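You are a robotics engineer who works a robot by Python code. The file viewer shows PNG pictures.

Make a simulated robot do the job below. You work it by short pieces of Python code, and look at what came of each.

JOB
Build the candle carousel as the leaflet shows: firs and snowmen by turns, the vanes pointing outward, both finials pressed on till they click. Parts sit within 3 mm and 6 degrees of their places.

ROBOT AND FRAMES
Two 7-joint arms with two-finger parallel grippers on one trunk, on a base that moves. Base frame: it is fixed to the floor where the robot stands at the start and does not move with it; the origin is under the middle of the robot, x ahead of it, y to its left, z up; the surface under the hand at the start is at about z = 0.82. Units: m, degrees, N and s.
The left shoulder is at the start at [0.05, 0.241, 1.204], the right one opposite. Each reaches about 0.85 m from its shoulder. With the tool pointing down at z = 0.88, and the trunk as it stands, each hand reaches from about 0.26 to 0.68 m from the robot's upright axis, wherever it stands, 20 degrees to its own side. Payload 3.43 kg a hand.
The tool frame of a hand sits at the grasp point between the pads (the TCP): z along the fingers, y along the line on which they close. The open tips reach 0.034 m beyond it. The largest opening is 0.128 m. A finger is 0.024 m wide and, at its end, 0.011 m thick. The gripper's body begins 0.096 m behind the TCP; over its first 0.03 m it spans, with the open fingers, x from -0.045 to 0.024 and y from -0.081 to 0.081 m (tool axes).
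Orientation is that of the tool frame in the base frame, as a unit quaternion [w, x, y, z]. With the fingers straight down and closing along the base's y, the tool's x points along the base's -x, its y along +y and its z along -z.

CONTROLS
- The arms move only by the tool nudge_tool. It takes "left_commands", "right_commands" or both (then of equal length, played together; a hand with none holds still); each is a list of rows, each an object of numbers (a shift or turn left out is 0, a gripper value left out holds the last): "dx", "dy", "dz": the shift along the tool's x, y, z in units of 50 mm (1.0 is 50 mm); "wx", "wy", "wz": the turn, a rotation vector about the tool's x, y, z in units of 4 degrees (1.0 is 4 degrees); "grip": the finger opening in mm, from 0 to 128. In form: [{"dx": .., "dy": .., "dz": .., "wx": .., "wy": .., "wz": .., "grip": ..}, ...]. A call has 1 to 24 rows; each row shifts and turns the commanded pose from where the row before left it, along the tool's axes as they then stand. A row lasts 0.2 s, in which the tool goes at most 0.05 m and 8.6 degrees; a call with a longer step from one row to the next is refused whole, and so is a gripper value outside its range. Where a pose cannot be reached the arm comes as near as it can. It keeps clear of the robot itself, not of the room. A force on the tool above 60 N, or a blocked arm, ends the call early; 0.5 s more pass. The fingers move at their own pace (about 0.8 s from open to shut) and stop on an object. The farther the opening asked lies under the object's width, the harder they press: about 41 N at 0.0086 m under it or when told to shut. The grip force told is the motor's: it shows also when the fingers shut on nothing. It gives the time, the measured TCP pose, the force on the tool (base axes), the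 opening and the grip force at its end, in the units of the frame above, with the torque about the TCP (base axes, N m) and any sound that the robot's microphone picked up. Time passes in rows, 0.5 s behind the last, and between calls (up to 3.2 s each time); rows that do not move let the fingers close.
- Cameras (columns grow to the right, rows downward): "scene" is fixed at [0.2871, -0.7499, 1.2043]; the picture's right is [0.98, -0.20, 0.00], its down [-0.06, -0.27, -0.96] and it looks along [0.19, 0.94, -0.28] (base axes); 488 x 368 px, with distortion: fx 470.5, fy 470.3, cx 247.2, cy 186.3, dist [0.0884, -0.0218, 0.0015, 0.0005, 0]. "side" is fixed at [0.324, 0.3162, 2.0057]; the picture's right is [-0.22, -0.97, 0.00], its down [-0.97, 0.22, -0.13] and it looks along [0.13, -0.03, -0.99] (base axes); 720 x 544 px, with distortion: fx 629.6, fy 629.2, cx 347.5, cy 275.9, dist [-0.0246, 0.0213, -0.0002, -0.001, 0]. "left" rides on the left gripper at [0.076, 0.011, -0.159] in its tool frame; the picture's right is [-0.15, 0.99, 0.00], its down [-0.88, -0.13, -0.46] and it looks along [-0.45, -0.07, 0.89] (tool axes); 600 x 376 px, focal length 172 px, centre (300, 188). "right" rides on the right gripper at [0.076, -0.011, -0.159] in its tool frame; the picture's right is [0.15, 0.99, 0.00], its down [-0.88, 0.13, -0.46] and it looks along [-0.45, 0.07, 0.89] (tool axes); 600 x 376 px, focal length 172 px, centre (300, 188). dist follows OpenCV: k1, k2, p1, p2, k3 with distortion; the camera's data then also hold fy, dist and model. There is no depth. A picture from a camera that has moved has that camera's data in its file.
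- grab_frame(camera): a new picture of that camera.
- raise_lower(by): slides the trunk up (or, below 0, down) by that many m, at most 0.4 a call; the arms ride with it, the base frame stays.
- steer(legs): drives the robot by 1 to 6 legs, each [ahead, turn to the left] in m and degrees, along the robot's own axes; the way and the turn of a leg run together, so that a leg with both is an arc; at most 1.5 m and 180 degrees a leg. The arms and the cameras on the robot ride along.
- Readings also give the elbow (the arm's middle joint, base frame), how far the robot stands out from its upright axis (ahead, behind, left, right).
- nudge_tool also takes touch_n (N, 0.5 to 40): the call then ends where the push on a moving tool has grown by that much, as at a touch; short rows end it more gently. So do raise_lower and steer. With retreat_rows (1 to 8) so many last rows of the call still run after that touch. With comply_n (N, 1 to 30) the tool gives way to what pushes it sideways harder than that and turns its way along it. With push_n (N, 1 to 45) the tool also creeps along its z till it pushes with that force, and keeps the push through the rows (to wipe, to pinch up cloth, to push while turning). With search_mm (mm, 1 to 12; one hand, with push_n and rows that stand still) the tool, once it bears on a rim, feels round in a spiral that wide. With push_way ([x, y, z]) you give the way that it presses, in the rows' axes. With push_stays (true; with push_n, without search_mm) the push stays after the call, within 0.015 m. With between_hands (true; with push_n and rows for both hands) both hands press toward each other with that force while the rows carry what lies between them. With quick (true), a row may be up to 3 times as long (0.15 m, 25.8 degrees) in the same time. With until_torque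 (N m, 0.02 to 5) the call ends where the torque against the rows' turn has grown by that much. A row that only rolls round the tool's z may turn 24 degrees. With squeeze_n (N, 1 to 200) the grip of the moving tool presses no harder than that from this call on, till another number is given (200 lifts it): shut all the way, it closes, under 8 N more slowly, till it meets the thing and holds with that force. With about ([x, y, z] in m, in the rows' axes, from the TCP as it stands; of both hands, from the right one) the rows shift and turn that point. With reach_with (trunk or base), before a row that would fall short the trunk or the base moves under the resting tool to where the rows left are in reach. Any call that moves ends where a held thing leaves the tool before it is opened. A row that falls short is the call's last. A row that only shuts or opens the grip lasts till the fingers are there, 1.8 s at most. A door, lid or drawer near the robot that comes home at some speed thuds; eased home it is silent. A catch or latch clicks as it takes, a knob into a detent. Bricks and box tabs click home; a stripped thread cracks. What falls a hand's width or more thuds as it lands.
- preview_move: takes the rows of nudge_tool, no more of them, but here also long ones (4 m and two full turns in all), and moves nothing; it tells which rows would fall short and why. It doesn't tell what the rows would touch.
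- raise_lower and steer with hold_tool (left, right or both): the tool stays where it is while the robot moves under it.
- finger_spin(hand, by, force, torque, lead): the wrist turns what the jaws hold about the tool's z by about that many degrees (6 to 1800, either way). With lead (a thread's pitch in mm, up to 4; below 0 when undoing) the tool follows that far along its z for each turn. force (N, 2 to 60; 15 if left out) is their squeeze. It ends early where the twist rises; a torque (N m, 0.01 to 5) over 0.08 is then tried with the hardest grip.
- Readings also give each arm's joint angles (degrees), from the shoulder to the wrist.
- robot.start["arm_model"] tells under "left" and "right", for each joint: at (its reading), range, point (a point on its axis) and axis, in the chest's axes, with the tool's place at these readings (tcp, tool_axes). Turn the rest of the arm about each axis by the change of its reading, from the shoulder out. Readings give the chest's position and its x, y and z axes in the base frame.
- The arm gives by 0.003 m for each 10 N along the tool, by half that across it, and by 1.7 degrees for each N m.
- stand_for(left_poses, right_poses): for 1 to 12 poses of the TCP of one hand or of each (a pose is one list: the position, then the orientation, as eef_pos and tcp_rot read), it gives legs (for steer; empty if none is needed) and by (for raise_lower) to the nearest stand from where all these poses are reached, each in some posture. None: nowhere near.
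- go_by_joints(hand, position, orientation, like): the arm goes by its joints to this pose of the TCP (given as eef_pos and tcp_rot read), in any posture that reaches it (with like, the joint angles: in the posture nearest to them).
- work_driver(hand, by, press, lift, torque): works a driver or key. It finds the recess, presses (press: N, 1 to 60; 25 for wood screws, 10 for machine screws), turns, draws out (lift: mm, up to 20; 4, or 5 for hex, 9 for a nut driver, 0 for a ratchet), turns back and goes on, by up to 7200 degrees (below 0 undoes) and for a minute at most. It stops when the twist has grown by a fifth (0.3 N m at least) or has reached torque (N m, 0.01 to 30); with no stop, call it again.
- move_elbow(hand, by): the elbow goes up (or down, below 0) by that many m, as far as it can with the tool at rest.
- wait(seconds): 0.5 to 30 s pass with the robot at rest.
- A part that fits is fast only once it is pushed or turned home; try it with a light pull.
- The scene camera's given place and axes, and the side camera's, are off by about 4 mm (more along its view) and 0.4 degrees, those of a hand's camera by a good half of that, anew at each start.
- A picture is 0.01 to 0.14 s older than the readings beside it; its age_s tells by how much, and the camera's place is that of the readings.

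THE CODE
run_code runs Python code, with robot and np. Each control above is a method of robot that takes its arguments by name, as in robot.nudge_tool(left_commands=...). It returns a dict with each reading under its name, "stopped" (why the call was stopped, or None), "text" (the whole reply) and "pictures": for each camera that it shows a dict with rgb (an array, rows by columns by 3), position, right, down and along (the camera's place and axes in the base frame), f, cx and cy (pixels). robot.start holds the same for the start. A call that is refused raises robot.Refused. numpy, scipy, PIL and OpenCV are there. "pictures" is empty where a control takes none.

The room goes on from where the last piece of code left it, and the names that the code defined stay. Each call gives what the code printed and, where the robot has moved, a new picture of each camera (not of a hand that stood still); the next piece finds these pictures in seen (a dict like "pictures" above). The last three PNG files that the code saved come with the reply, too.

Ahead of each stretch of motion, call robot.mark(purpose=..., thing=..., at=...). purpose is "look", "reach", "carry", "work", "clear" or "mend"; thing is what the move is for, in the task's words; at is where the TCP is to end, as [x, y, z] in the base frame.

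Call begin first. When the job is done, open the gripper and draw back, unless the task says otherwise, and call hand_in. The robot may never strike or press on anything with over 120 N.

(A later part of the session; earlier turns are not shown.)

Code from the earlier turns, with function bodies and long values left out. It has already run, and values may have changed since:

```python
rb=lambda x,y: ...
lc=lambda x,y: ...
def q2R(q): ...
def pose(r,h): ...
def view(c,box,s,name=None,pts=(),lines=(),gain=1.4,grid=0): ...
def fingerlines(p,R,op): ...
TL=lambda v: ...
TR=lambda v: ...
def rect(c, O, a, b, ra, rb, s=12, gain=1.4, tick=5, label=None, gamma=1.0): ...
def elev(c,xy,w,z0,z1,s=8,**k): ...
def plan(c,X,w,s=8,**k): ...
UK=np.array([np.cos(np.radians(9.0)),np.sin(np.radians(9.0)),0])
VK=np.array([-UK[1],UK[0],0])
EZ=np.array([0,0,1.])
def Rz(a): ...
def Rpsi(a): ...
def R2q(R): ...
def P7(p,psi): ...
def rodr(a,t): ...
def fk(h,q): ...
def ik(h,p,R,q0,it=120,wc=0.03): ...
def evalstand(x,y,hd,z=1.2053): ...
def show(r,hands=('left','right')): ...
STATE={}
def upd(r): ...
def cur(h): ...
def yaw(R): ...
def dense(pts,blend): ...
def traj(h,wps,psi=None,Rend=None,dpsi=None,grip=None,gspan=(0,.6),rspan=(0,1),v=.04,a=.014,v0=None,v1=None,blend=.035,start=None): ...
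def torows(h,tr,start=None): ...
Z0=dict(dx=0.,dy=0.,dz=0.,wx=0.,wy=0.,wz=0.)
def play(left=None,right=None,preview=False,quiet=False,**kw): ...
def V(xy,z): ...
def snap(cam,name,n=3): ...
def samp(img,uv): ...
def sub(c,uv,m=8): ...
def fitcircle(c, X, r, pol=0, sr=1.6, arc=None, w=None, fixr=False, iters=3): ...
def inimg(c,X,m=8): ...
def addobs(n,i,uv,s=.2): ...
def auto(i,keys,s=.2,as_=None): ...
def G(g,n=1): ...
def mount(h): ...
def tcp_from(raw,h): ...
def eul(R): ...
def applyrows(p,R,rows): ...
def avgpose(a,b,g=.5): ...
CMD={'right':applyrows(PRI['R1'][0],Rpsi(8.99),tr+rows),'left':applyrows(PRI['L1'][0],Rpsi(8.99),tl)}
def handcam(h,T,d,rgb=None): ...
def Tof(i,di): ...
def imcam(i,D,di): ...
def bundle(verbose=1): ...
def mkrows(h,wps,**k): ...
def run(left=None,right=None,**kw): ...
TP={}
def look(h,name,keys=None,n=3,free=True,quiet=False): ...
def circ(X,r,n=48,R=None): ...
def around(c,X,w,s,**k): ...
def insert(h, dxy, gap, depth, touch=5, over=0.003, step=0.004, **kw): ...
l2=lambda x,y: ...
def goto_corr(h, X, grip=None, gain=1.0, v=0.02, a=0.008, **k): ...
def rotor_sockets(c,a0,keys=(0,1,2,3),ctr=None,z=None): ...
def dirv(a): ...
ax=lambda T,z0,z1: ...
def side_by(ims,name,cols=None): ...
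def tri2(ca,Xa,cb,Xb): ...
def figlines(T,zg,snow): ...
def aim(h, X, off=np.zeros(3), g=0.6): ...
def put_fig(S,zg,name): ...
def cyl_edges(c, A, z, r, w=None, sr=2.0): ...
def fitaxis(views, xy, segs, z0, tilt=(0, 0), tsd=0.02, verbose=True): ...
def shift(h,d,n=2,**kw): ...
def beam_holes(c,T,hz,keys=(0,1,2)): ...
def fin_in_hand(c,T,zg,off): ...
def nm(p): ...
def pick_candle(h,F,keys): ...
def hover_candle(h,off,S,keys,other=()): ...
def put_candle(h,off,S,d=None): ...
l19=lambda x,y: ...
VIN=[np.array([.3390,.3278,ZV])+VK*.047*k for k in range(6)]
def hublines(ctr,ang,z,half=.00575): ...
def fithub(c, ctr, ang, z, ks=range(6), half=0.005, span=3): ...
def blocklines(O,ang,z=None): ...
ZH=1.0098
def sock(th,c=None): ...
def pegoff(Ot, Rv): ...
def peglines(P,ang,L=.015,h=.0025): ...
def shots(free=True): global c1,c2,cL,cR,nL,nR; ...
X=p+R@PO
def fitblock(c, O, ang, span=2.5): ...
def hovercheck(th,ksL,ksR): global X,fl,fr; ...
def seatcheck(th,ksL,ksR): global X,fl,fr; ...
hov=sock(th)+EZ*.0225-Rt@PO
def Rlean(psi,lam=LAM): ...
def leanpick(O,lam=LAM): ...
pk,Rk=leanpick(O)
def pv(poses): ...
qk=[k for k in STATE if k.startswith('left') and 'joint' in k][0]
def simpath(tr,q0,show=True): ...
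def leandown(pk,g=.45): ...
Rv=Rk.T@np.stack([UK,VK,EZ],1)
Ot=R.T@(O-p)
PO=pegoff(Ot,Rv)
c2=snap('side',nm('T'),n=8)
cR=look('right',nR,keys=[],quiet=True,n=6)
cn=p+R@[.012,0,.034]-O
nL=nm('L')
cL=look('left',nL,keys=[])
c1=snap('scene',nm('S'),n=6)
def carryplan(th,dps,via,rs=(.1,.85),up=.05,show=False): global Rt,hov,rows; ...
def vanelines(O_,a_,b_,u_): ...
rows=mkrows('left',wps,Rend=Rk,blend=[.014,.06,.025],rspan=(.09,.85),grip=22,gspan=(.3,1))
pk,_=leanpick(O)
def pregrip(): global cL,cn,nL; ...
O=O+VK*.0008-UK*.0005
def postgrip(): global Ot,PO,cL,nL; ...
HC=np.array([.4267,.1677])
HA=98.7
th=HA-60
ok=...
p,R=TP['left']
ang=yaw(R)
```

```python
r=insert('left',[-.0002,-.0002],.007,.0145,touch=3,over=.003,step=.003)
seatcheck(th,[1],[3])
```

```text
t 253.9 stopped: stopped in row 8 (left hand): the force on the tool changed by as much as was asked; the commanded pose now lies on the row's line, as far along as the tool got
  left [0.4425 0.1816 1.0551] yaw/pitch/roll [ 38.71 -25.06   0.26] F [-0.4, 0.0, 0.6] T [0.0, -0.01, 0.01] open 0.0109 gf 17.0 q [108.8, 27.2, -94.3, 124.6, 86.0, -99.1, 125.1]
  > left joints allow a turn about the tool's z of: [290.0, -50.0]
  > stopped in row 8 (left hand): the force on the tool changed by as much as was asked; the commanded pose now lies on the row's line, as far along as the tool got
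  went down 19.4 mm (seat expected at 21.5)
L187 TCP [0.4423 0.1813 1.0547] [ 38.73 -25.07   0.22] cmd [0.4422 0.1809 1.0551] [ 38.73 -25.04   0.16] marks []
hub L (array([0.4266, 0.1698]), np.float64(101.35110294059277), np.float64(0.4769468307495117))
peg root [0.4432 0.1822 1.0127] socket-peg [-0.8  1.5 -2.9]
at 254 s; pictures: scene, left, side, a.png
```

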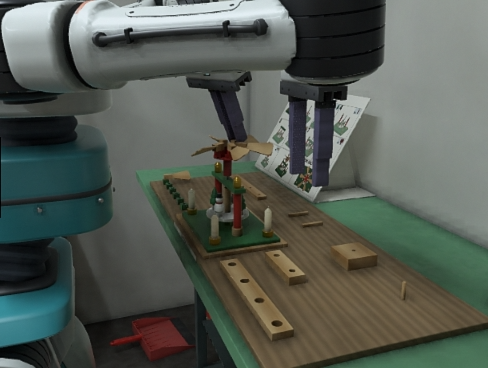

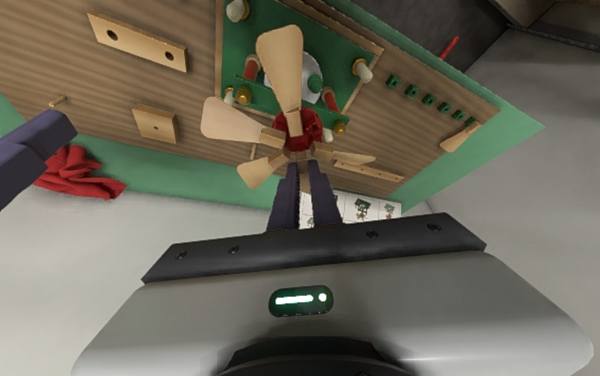

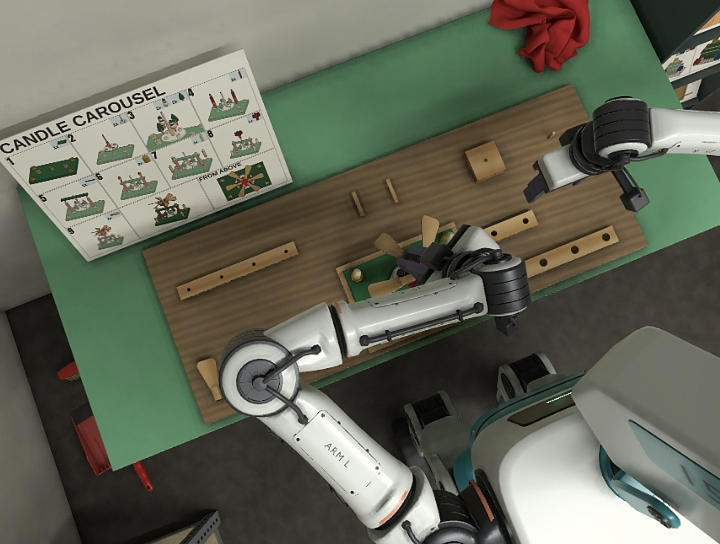

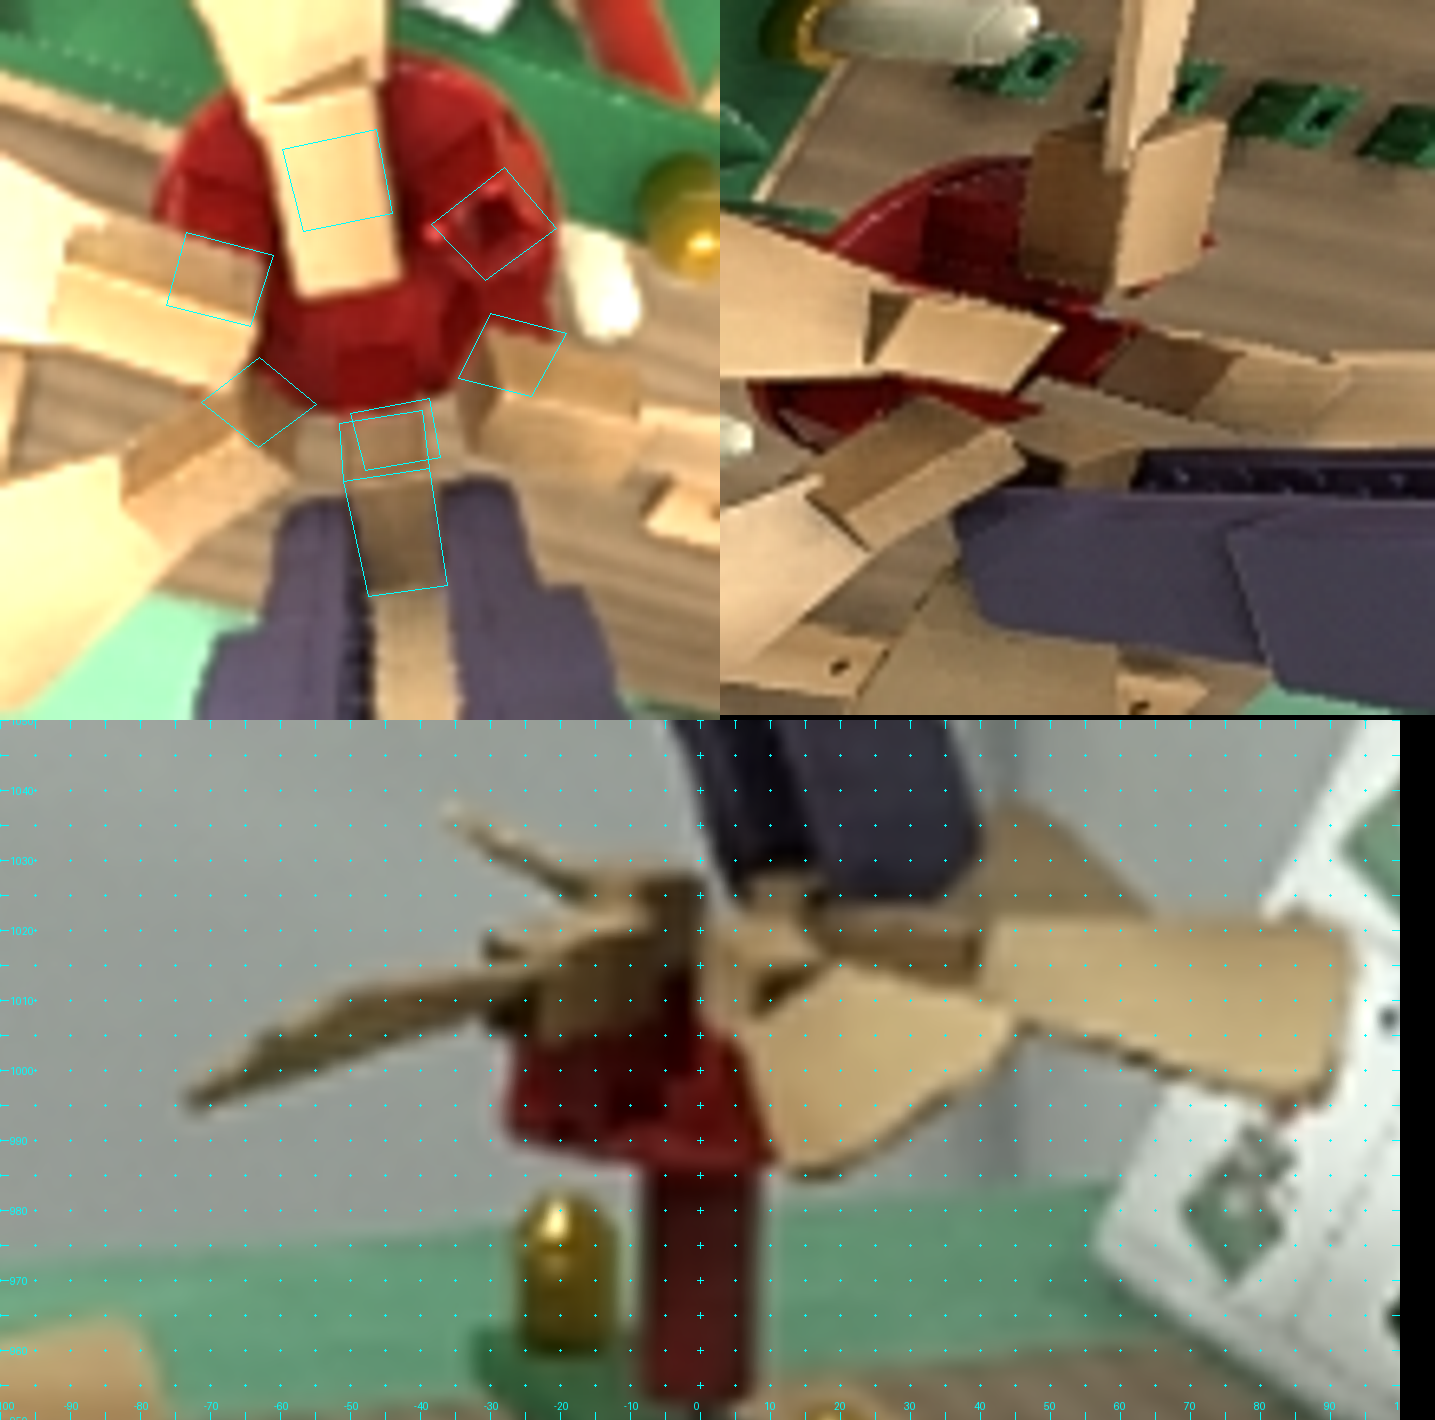

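```python
O=VIN[5]+UK*.0006+VK*.0001
pk,_=leanpick(O); hv=pk+EZ*.025
p0=CMD['left'][0]
wps=[p0+[0,0,.042],np.array([.435,.39,1.085]),hv+[0.012,-.008,.06],hv]
rows=mkrows('left',wps,Rend=Rk,blend=[.014,.07,.025],rspan=(.09,.8),grip=22,gspan=(.3,1))
t=robot.preview_move(left_commands=rows)['text']; print(len(rows),t)
assert 'every row' in t
robot.mark(purpose='clear',thing='vane',at=[.442,.184,1.09])
r=run(left=G(15.5))
robot.mark(purpose='reach',thing='vane',at=[float(x) for x in pk])
r=run(left=rows)
shots()
print(fitblock(cL,O,9))
p,R=TP['left']
def blocks(HC,HA,ks=range(6)):
    L=[]
    for k in ks: L+=blocklines(V(HC,ZH+.012)+dirv(HA+60*k)*.015,HA+60*k)
    return L
side_by([around(cL,O+UK*.015,36,10,lines=blocklines(O,9)+fingerlines(p,R,STATE['left_opening'])),around(cR,V(HC,ZH+.01),60,6,lines=blocks(HC,HA,[0,2,3,4,5])),elev(c1,HC,100,930,1050,7)],'a.png',2)
around(c2,V(HC,ZH),66,8,lines=blocks(HC,HA,[0,2,3,4,5])+hublines(HC,HA,ZH)[1:2]).save('b.png')
```

```text
16 every row is in reach
t 254.7 stopped: None
  left [0.4424 0.1816 1.055 ] yaw/pitch/roll [ 38.71 -25.06   0.26] F [0.4, -0.6, -0.6] T [0.0, 0.0, 0.01] open 0.0151 gf 0.0 q [108.7, 27.2, -94.3, 124.6, 86.0, -99.1, 125.1]
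  > left joints allow a turn about the tool's z of: [290.0, -50.0]
t 258.4 stopped: None
  left [0.3074 0.5609 0.9101] yaw/pitch/roll [  9.05 -25.03  -0.01] F [0.0, 0.3, -0.2] T [0.02, -0.02, 0.03] open 0.0224 gf 0.1 q [104.8, 119.0, -115.1, 122.2, 74.9, -58.8, 6.3]
  > left joints allow a turn about the tool's z of: [180.0, -170.0]
L191 TCP [0.3071 0.561  0.9099] [  9.05 -25.03  -0.06] cmd [0.3069 0.5609 0.9115] [  9.   -25.     0.01] marks []
(np.float64(-0.5999999999999983), np.float64(-0.39999999999999813), array([13., 57., 47.], dtype=float32))
at 258 s; pictures: scene, left, side, a.png, b.png
```

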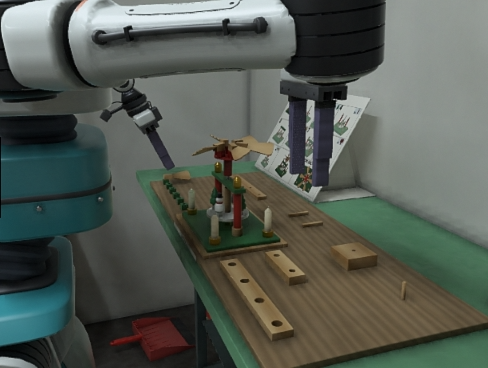

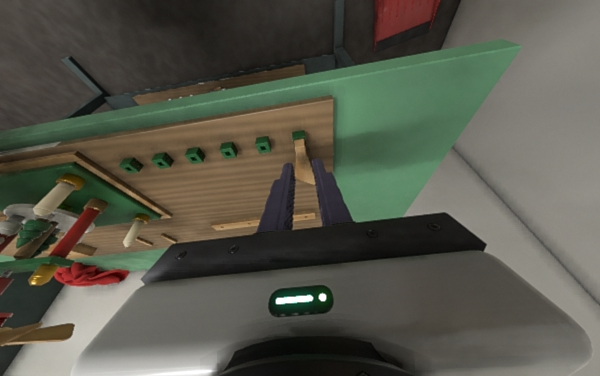

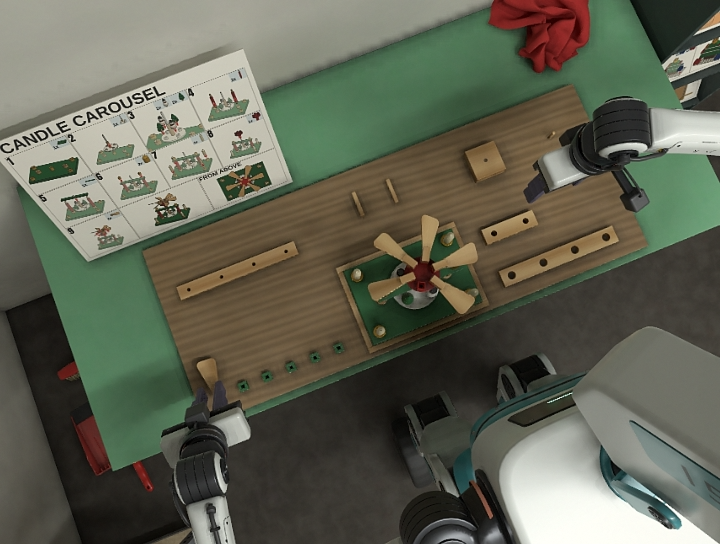

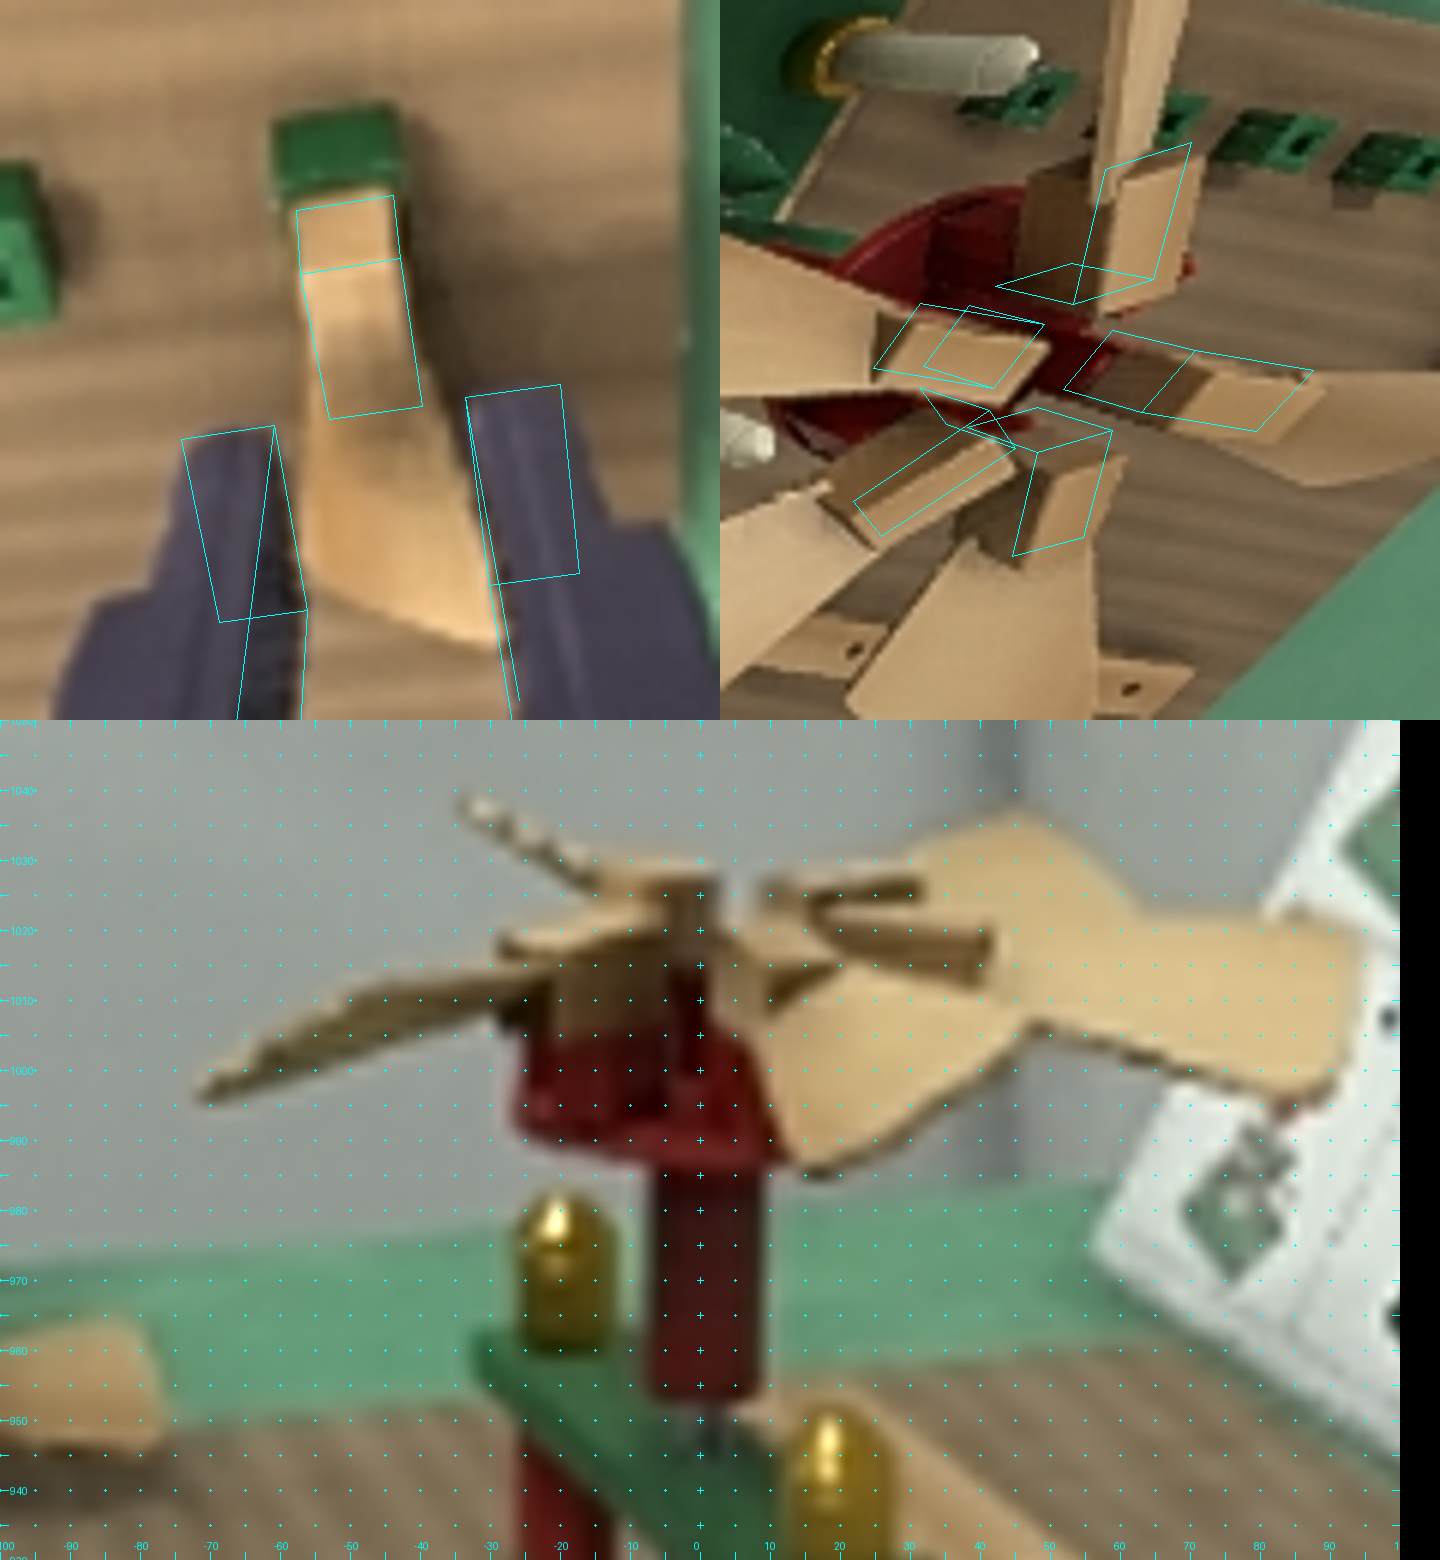

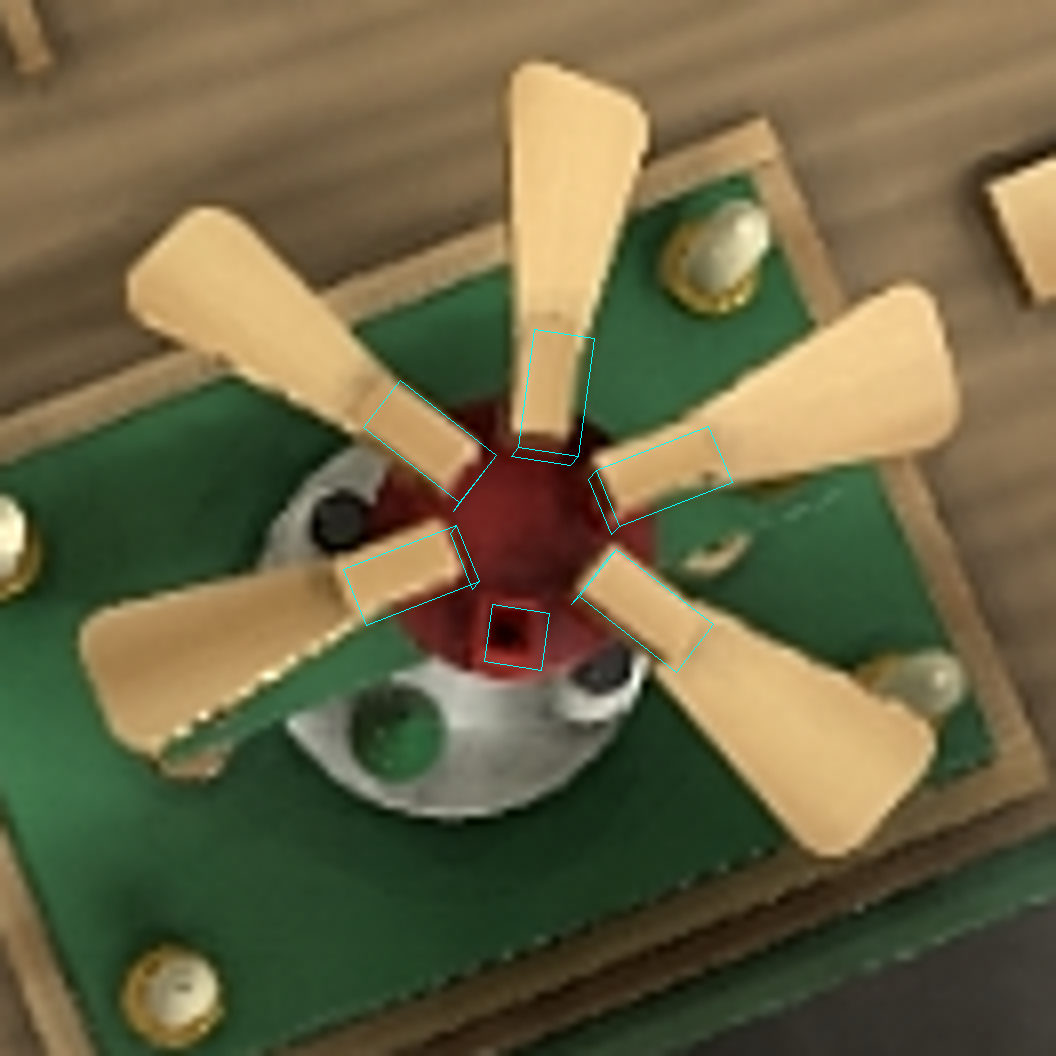

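```python
f6=fithub(c2,HC,HA,ZH,ks=[1]); S6=sock(f6[1]+60,f6[0]); print('free socket by side cam',S6,f6)
O=O-VK*.0002-UK*.0002
pk,_=leanpick(O)
r=run(left=leandown(pk,.2),touch_n=6)
pregrip()
```

```text
free socket by side cam [0.409  0.1767 1.0098] (array([0.4289, 0.1701]), np.float64(101.46638122518512), np.float64(0.8749895095825195))
t 259.9 stopped: None
  left [0.3063 0.5596 0.885 ] yaw/pitch/roll [  9.02 -25.04   0.11] F [-0.1, -0.1, 0.1] T [-0.01, -0.01, 0.01] open 0.0224 gf 0.1 q [104.1, 118.3, -119.2, 121.2, 72.3, -54.6, 7.3]
  > left joints allow a turn about the tool's z of: [180.0, -180.0]
L195 TCP [0.3057 0.5603 0.8861] [  9.03 -25.04   0.03] cmd [0.3065 0.5604 0.8866] [  9.   -25.01   0.02] marks []
corner u,v,z [ 6.6343  0.0013 -7.3244]
at 260 s; pictures: scene, left, side, a.png
```

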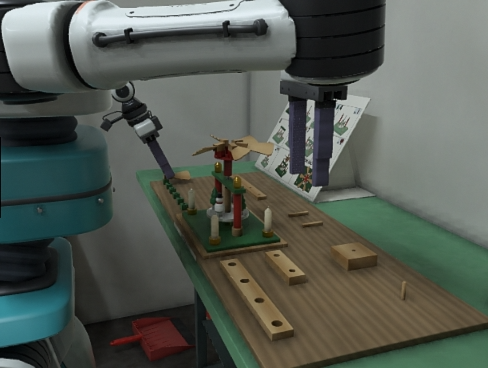

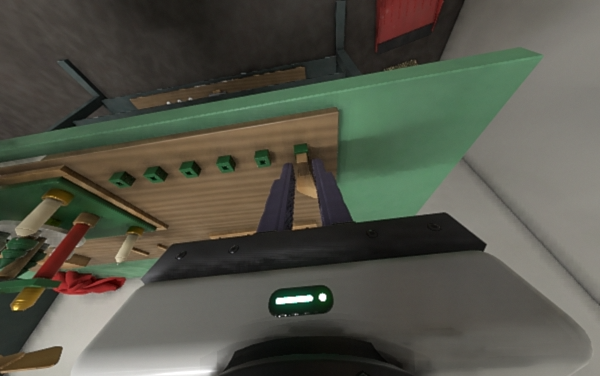

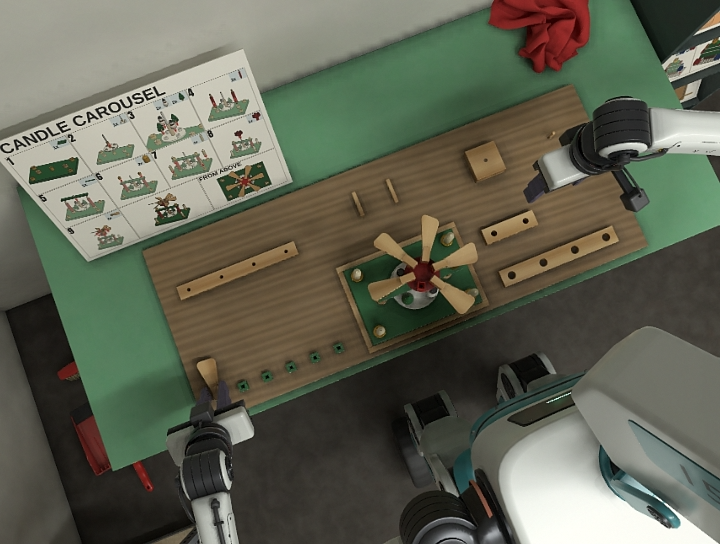

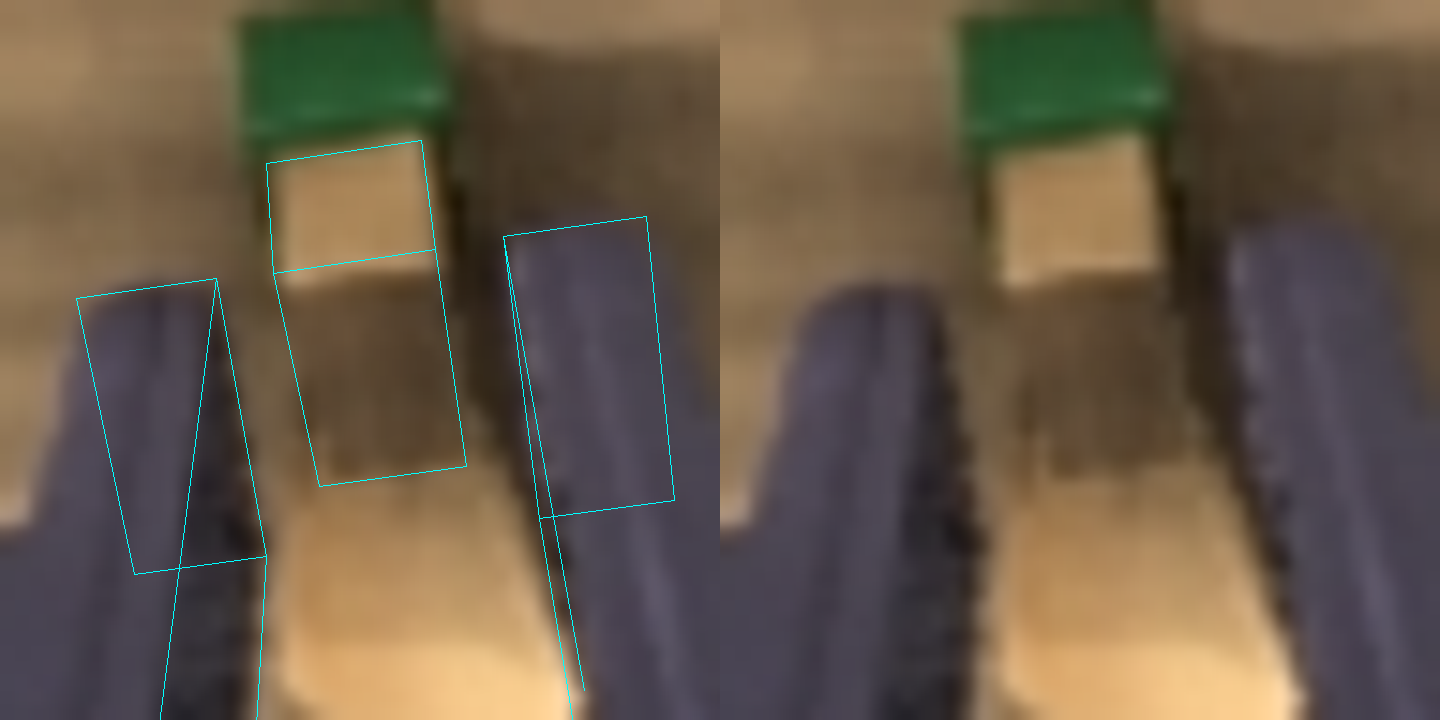

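```python
O=O+VK*.0004+UK*.0003
r=run(left=[dict(Z0,dx=-.0010/.05,dy=.0001/.05)]+G(0),squeeze_n=18)
postgrip()
HC=np.array([.4288,.1700]); HA=100.3
th=HA+60
via6=lambda hov:[np.array([.37,.43,1.10]),V(hov[:2]+[-0.005,.05],hov[2]+.03)]
ok=carryplan(th,(th-360)-yaw(CMD['left'][1]),via6,rs=(.07,.9),show=True)
```

```text
t 261.2 stopped: None
  left [0.307  0.5601 0.8879] yaw/pitch/roll [  9.05 -25.03  -0.01] F [-1.3, 0.0, 2.4] T [0.03, -0.02, 0.01] open 0.0117 gf 17.3 q [104.1, 118.3, -118.9, 121.2, 72.5, -54.7, 7.2]
  > left joints allow a turn about the tool's z of: [180.0, -180.0]
L196 TCP [0.3069 0.5603 0.8875] [  9.05 -25.1    0.01] cmd [0.3073 0.5605 0.8872] [  9.01 -25.01   0.01] marks []
[16.3315  0.5941 25.4972]
[0.307 0.561 0.901] [  9. -25.   0.] low [0.845 0.856 0.869] dist [0.409 0.391 0.419]
[0.308 0.56  0.926] [  8. -25.   0.] low [0.87  0.881 0.894] dist [0.408 0.389 0.417]
[0.31  0.555 0.942] [ -0. -25.   0.] low [0.886 0.897 0.91 ] dist [0.402 0.374 0.401]
[0.315 0.546 0.956] [ -8. -25.   0.] low [0.9   0.911 0.924] dist [0.392 0.354 0.381]
[0.319 0.535 0.969] [-16. -25.   0.] low [0.913 0.924 0.937] dist [0.38  0.335 0.36 ]
[0.324 0.525 0.981] [-24. -25.   0.] low [0.925 0.936 0.949] dist [0.369 0.316 0.34 ]
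[0.329 0.515 0.994] [-33. -25.   0.] low [0.938 0.949 0.962] dist [0.358 0.298 0.32 ]
[0.334 0.505 1.007] [-41. -25.   0.] low [0.951 0.962 0.975] dist [0.346 0.282 0.3  ]
[0.339 0.495 1.019] [-49. -25.   0.] low [0.963 0.974 0.987] dist [0.335 0.266 0.281]
[0.344 0.484 1.032] [-57. -25.   0.] low [0.976 0.987 1.   ] dist [0.324 0.253 0.264]
[0.349 0.474 1.045] [-65. -25.   0.] low [0.989 1.    1.013] dist [0.313 0.241 0.248]
[0.354 0.464 1.057] [-73. -25.   0.] low [1.001 1.012 1.025] dist [0.301 0.231 0.232]
[0.359 0.452 1.069] [-81. -25.   0.] low [1.013 1.024 1.037] dist [0.288 0.221 0.218]
[0.363 0.439 1.078] [-89. -25.   0.] low [1.022 1.033 1.046] dist [0.275 0.212 0.203]
[0.368 0.424 1.087] [-97. -25.   0.] low [1.031 1.042 1.055] dist [0.26  0.203 0.19 ]
[0.372 0.409 1.093] [-106.  -25.    0.] low [1.037 1.048 1.061] dist [0.244 0.195 0.178]
[0.376 0.393 1.097] [-114.  -25.    0.] low [1.041 1.052 1.065] dist [0.228 0.189 0.167]
[0.379 0.377 1.1  ] [-122.  -25.    0.] low [1.044 1.055 1.068] dist [0.211 0.183 0.158]
[0.382 0.36  1.101] [-130.  -25.    0.] low [1.045 1.056 1.069] dist [0.195 0.177 0.15 ]
[0.385 0.343 1.101] [-138.  -25.    0.] low [1.045 1.056 1.069] dist [0.178 0.172 0.144]
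[0.388 0.327 1.102] [-146.  -25.    0.] low [1.046 1.057 1.07 ] dist [0.161 0.168 0.14 ]
[0.391 0.31  1.102] [-154.  -25.    0.] low [1.046 1.057 1.07 ] dist [0.144 0.163 0.136]
[0.394 0.293 1.102] [-162.  -25.    0.] low [1.046 1.057 1.07 ] dist [0.128 0.157 0.132]
[0.397 0.276 1.102] [-170.  -25.    0.] low [1.046 1.057 1.07 ] dist [0.111 0.151 0.129]
[0.4   0.26  1.103] [-179.  -25.    0.] low [1.047 1.058 1.071] dist [0.095 0.143 0.125]
[0.403 0.243 1.103] [173. -25.   0.] low [1.047 1.058 1.071] dist [0.078 0.135 0.12 ]
[0.406 0.226 1.101] [165. -25.   0.] low [1.045 1.056 1.069] dist [0.062 0.125 0.114]
[0.408 0.203 1.095] [160. -25.  -0.] low [1.039 1.05  1.063] dist [0.04  0.109 0.103]
[0.411 0.179 1.085] [160. -25.  -0.] low [1.029 1.04  1.053] dist [0.022 0.093 0.093]
[0.411 0.176 1.073] [160. -25.  -0.] low [1.017 1.028 1.041] dist [0.021 0.092 0.092]
30 every row is in reach
at 261 s; pictures: scene, left, side, a.png
```

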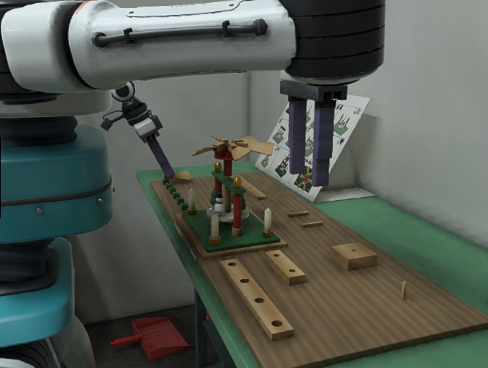

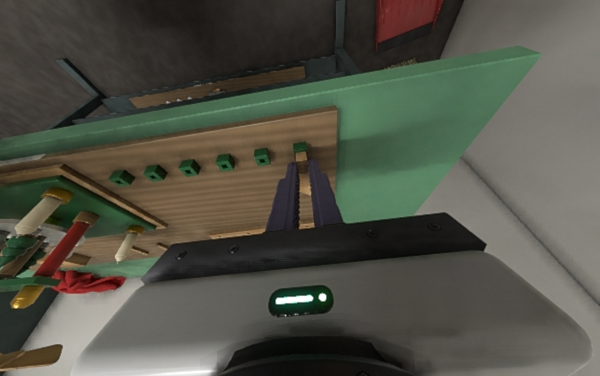

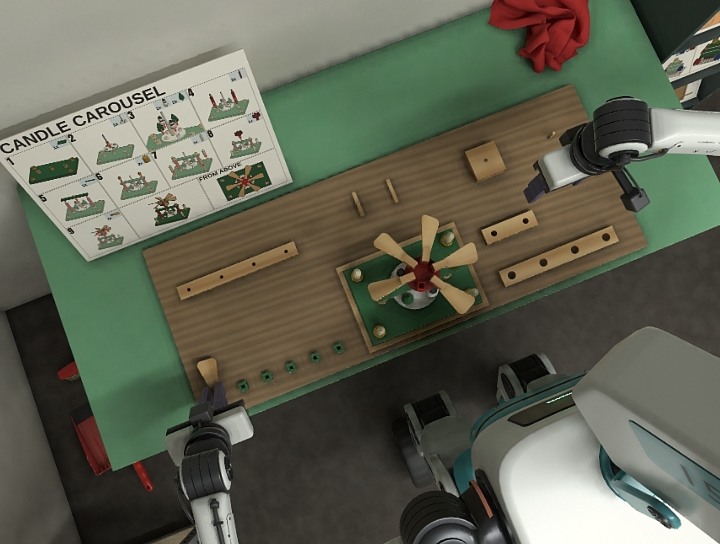

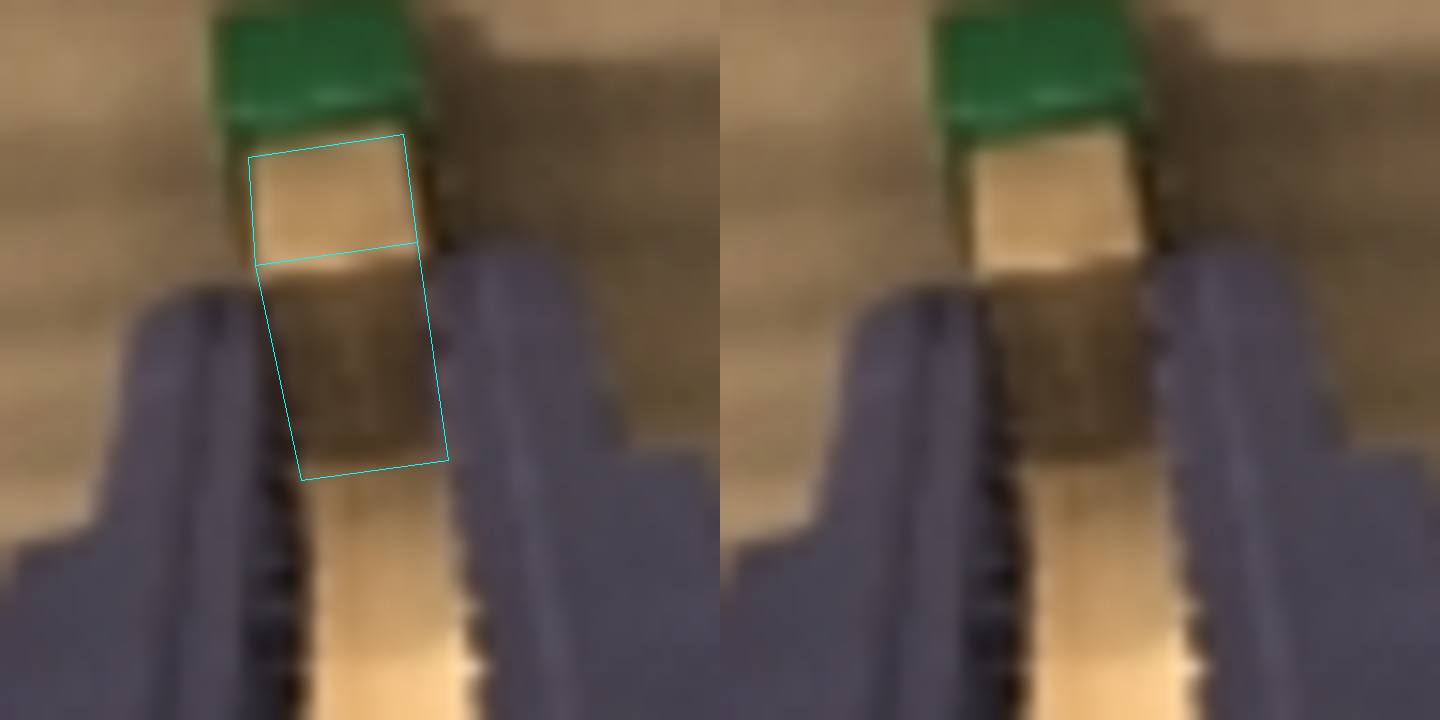

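```python
Ot=np.array([.0168,0,.0259]); PO=pegoff(Ot,Rv)
ok=carryplan(th,(th-360)-yaw(CMD['left'][1]),via6,rs=(.07,.9))
st=CMD['left']; poses=[]; P=st
for row in rows:
    P=applyrows(*P,[row]); poses.append((P[0],P[1],None))
sel=poses[1::2]+[(poses[-1][0]-EZ*.022,poses[-1][1],None)]
print(robot.preview_move(left_commands=torows('left',sel,start=st))['text'])
cp=np.array(STATE['chest position'])
Q=simpath(poses,STATE[qk],False); print(Q[-1].round(0),Q.max(0).round(0),Q.min(0).round(0))
# rough clearance of the two gripper bodies and cameras
def cloud(p,R,sg):
    g=np.array([[x,y,z] for x in(-.05,-.01,.035) for y in np.linspace(-.105,.105,8) for z in(-.096,-.13,-.17)]+[[x,y+sg*.011,z] for x in(.06,.11) for y in(-.025,.025) for z in(-.15,-.2)]+[[.055*np.cos(a),.055*np.sin(a),z] for a in np.arange(0,6.28,.8) for z in(-.2,-.26,-.32)])
    return p+g@R.T
from scipy.spatial.distance import cdist
cr=cloud(*cur('right'),-1); print([round(cdist(cloud(p,R,1),cr).min(),3) for p,R,_ in sel[-5:]])
```

```text
30 every row is in reach
every row is in reach
[ 124.   18. -119.   94.  136.  -94. -147.] [125. 119. -98. 123. 137. -57.   7.] [ 104.   18. -119.   94.   74. -104. -148.]
[np.float64(0.151), np.float64(0.097), np.float64(0.046), np.float64(0.015), np.float64(0.025)]
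at 261 s; pictures: scene, side
```

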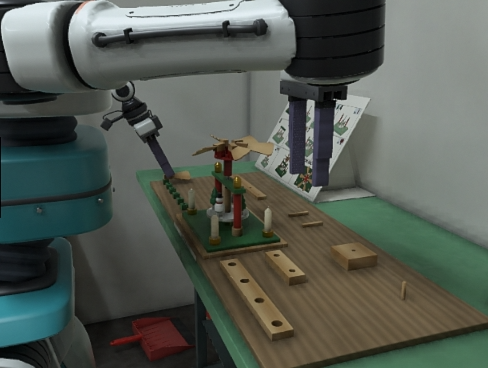

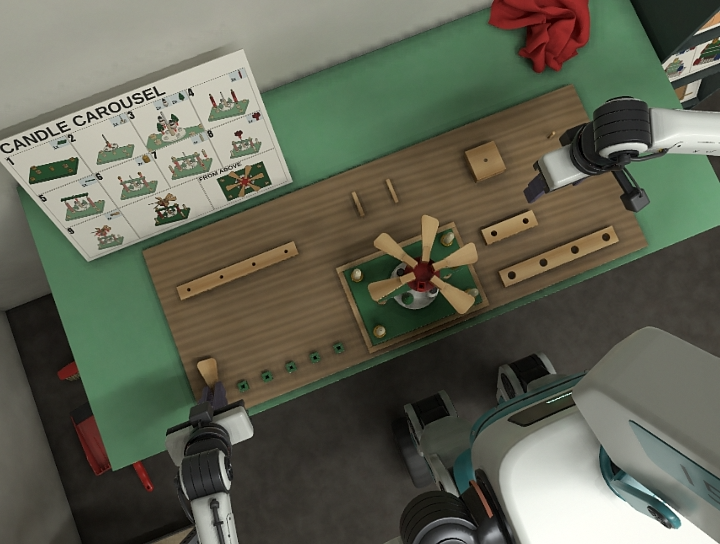

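```python
park2=np.array([.53,-.13,1.065])
rr=mkrows('right',[park2],psi=9,v=.015,a=.006)
print(len(rr),robot.preview_move(right_commands=rr)['text'])
rr=rr+[dict(Z0) for i in range(24-len(rr))]
robot.mark(purpose='carry',thing='vane',at=[float(hov[0]),float(hov[1]),float(hov[2]-.0215)])
r=run(left=rows[:24],right=rr)
if not r['stopped']: r=run(left=rows[24:])
hovercheck(th,[1],[1])
p,R=TP['left']; ang=yaw(R)
side_by([around(cL,V(X[:2],ZH+.008),16,23,gain=2.2),around(cL,V(X[:2],ZH+.008),16,23,gain=2.2,lines=hublines(fl[0],fl[1],ZH)+peglines(X,ang,.0135,.003)+blocklines(p+R@Ot,ang))],'b.png',2)
```

```text
7 every row is in reach
t 266.6 stopped: None
  left [0.3976 0.2769 1.1024] yaw/pitch/roll [-170.3   -24.71    0.22] F [-0.9, 0.5, -0.3] T [-0.06, -0.03, 0.02] open 0.0112 gf 15.9 q [111.2, 44.7, -98.1, 98.2, 126.9, -108.6, -121.8]
  right [ 0.5307 -0.1303  1.0666] yaw/pitch/roll [ 9.29 -0.12  0.1 ] F [-0.1, 0.1, 0.2] T [-0.02, 0.02, 0.02] open 0.068 gf 0.1 q [95.5, 46.6, -78.9, 106.5, -81.9, 103.2, -118.9]
  > left joints allow a turn about the tool's z of: [50.0, -310.0]
  > right joints allow a turn about the tool's z of: [290.0, -50.0]
t 268.2 stopped: None
  left [0.4094 0.1758 1.0755] yaw/pitch/roll [160.14 -24.71   0.22] F [0.5, -0.4, 0.6] T [0.01, -0.02, 0.04] open 0.0112 gf 16.0 q [112.5, 22.5, -103.0, 94.7, 126.6, -103.4, -138.7]
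  > left joints allow a turn about the tool's z of: [40.0, -340.0]
L197 TCP [0.4106 0.1767 1.0745] [160.19 -24.71   0.19] cmd [0.4106 0.1765 1.0741] [160.31 -24.91   0.04] marks []
hub L (array([0.428 , 0.1669]), np.float64(96.56263958483362), np.float64(0.9142777919769287)) R (array([0.4261, 0.1643]), np.float64(122.91718881127208), np.float64(0.22405719757080078))
peg root [0.4091 0.1771 1.0319] vane ang 160.3 cmd [0.4091 0.177  1.0316]
 socket-peg by L [ -0.4  -1.9 -22.1] ang 156.6
 socket-peg by R [ -4.  -13.8 -22.1] ang 182.9
at 268 s; pictures: scene, right, left, side, a.png, b.png
```

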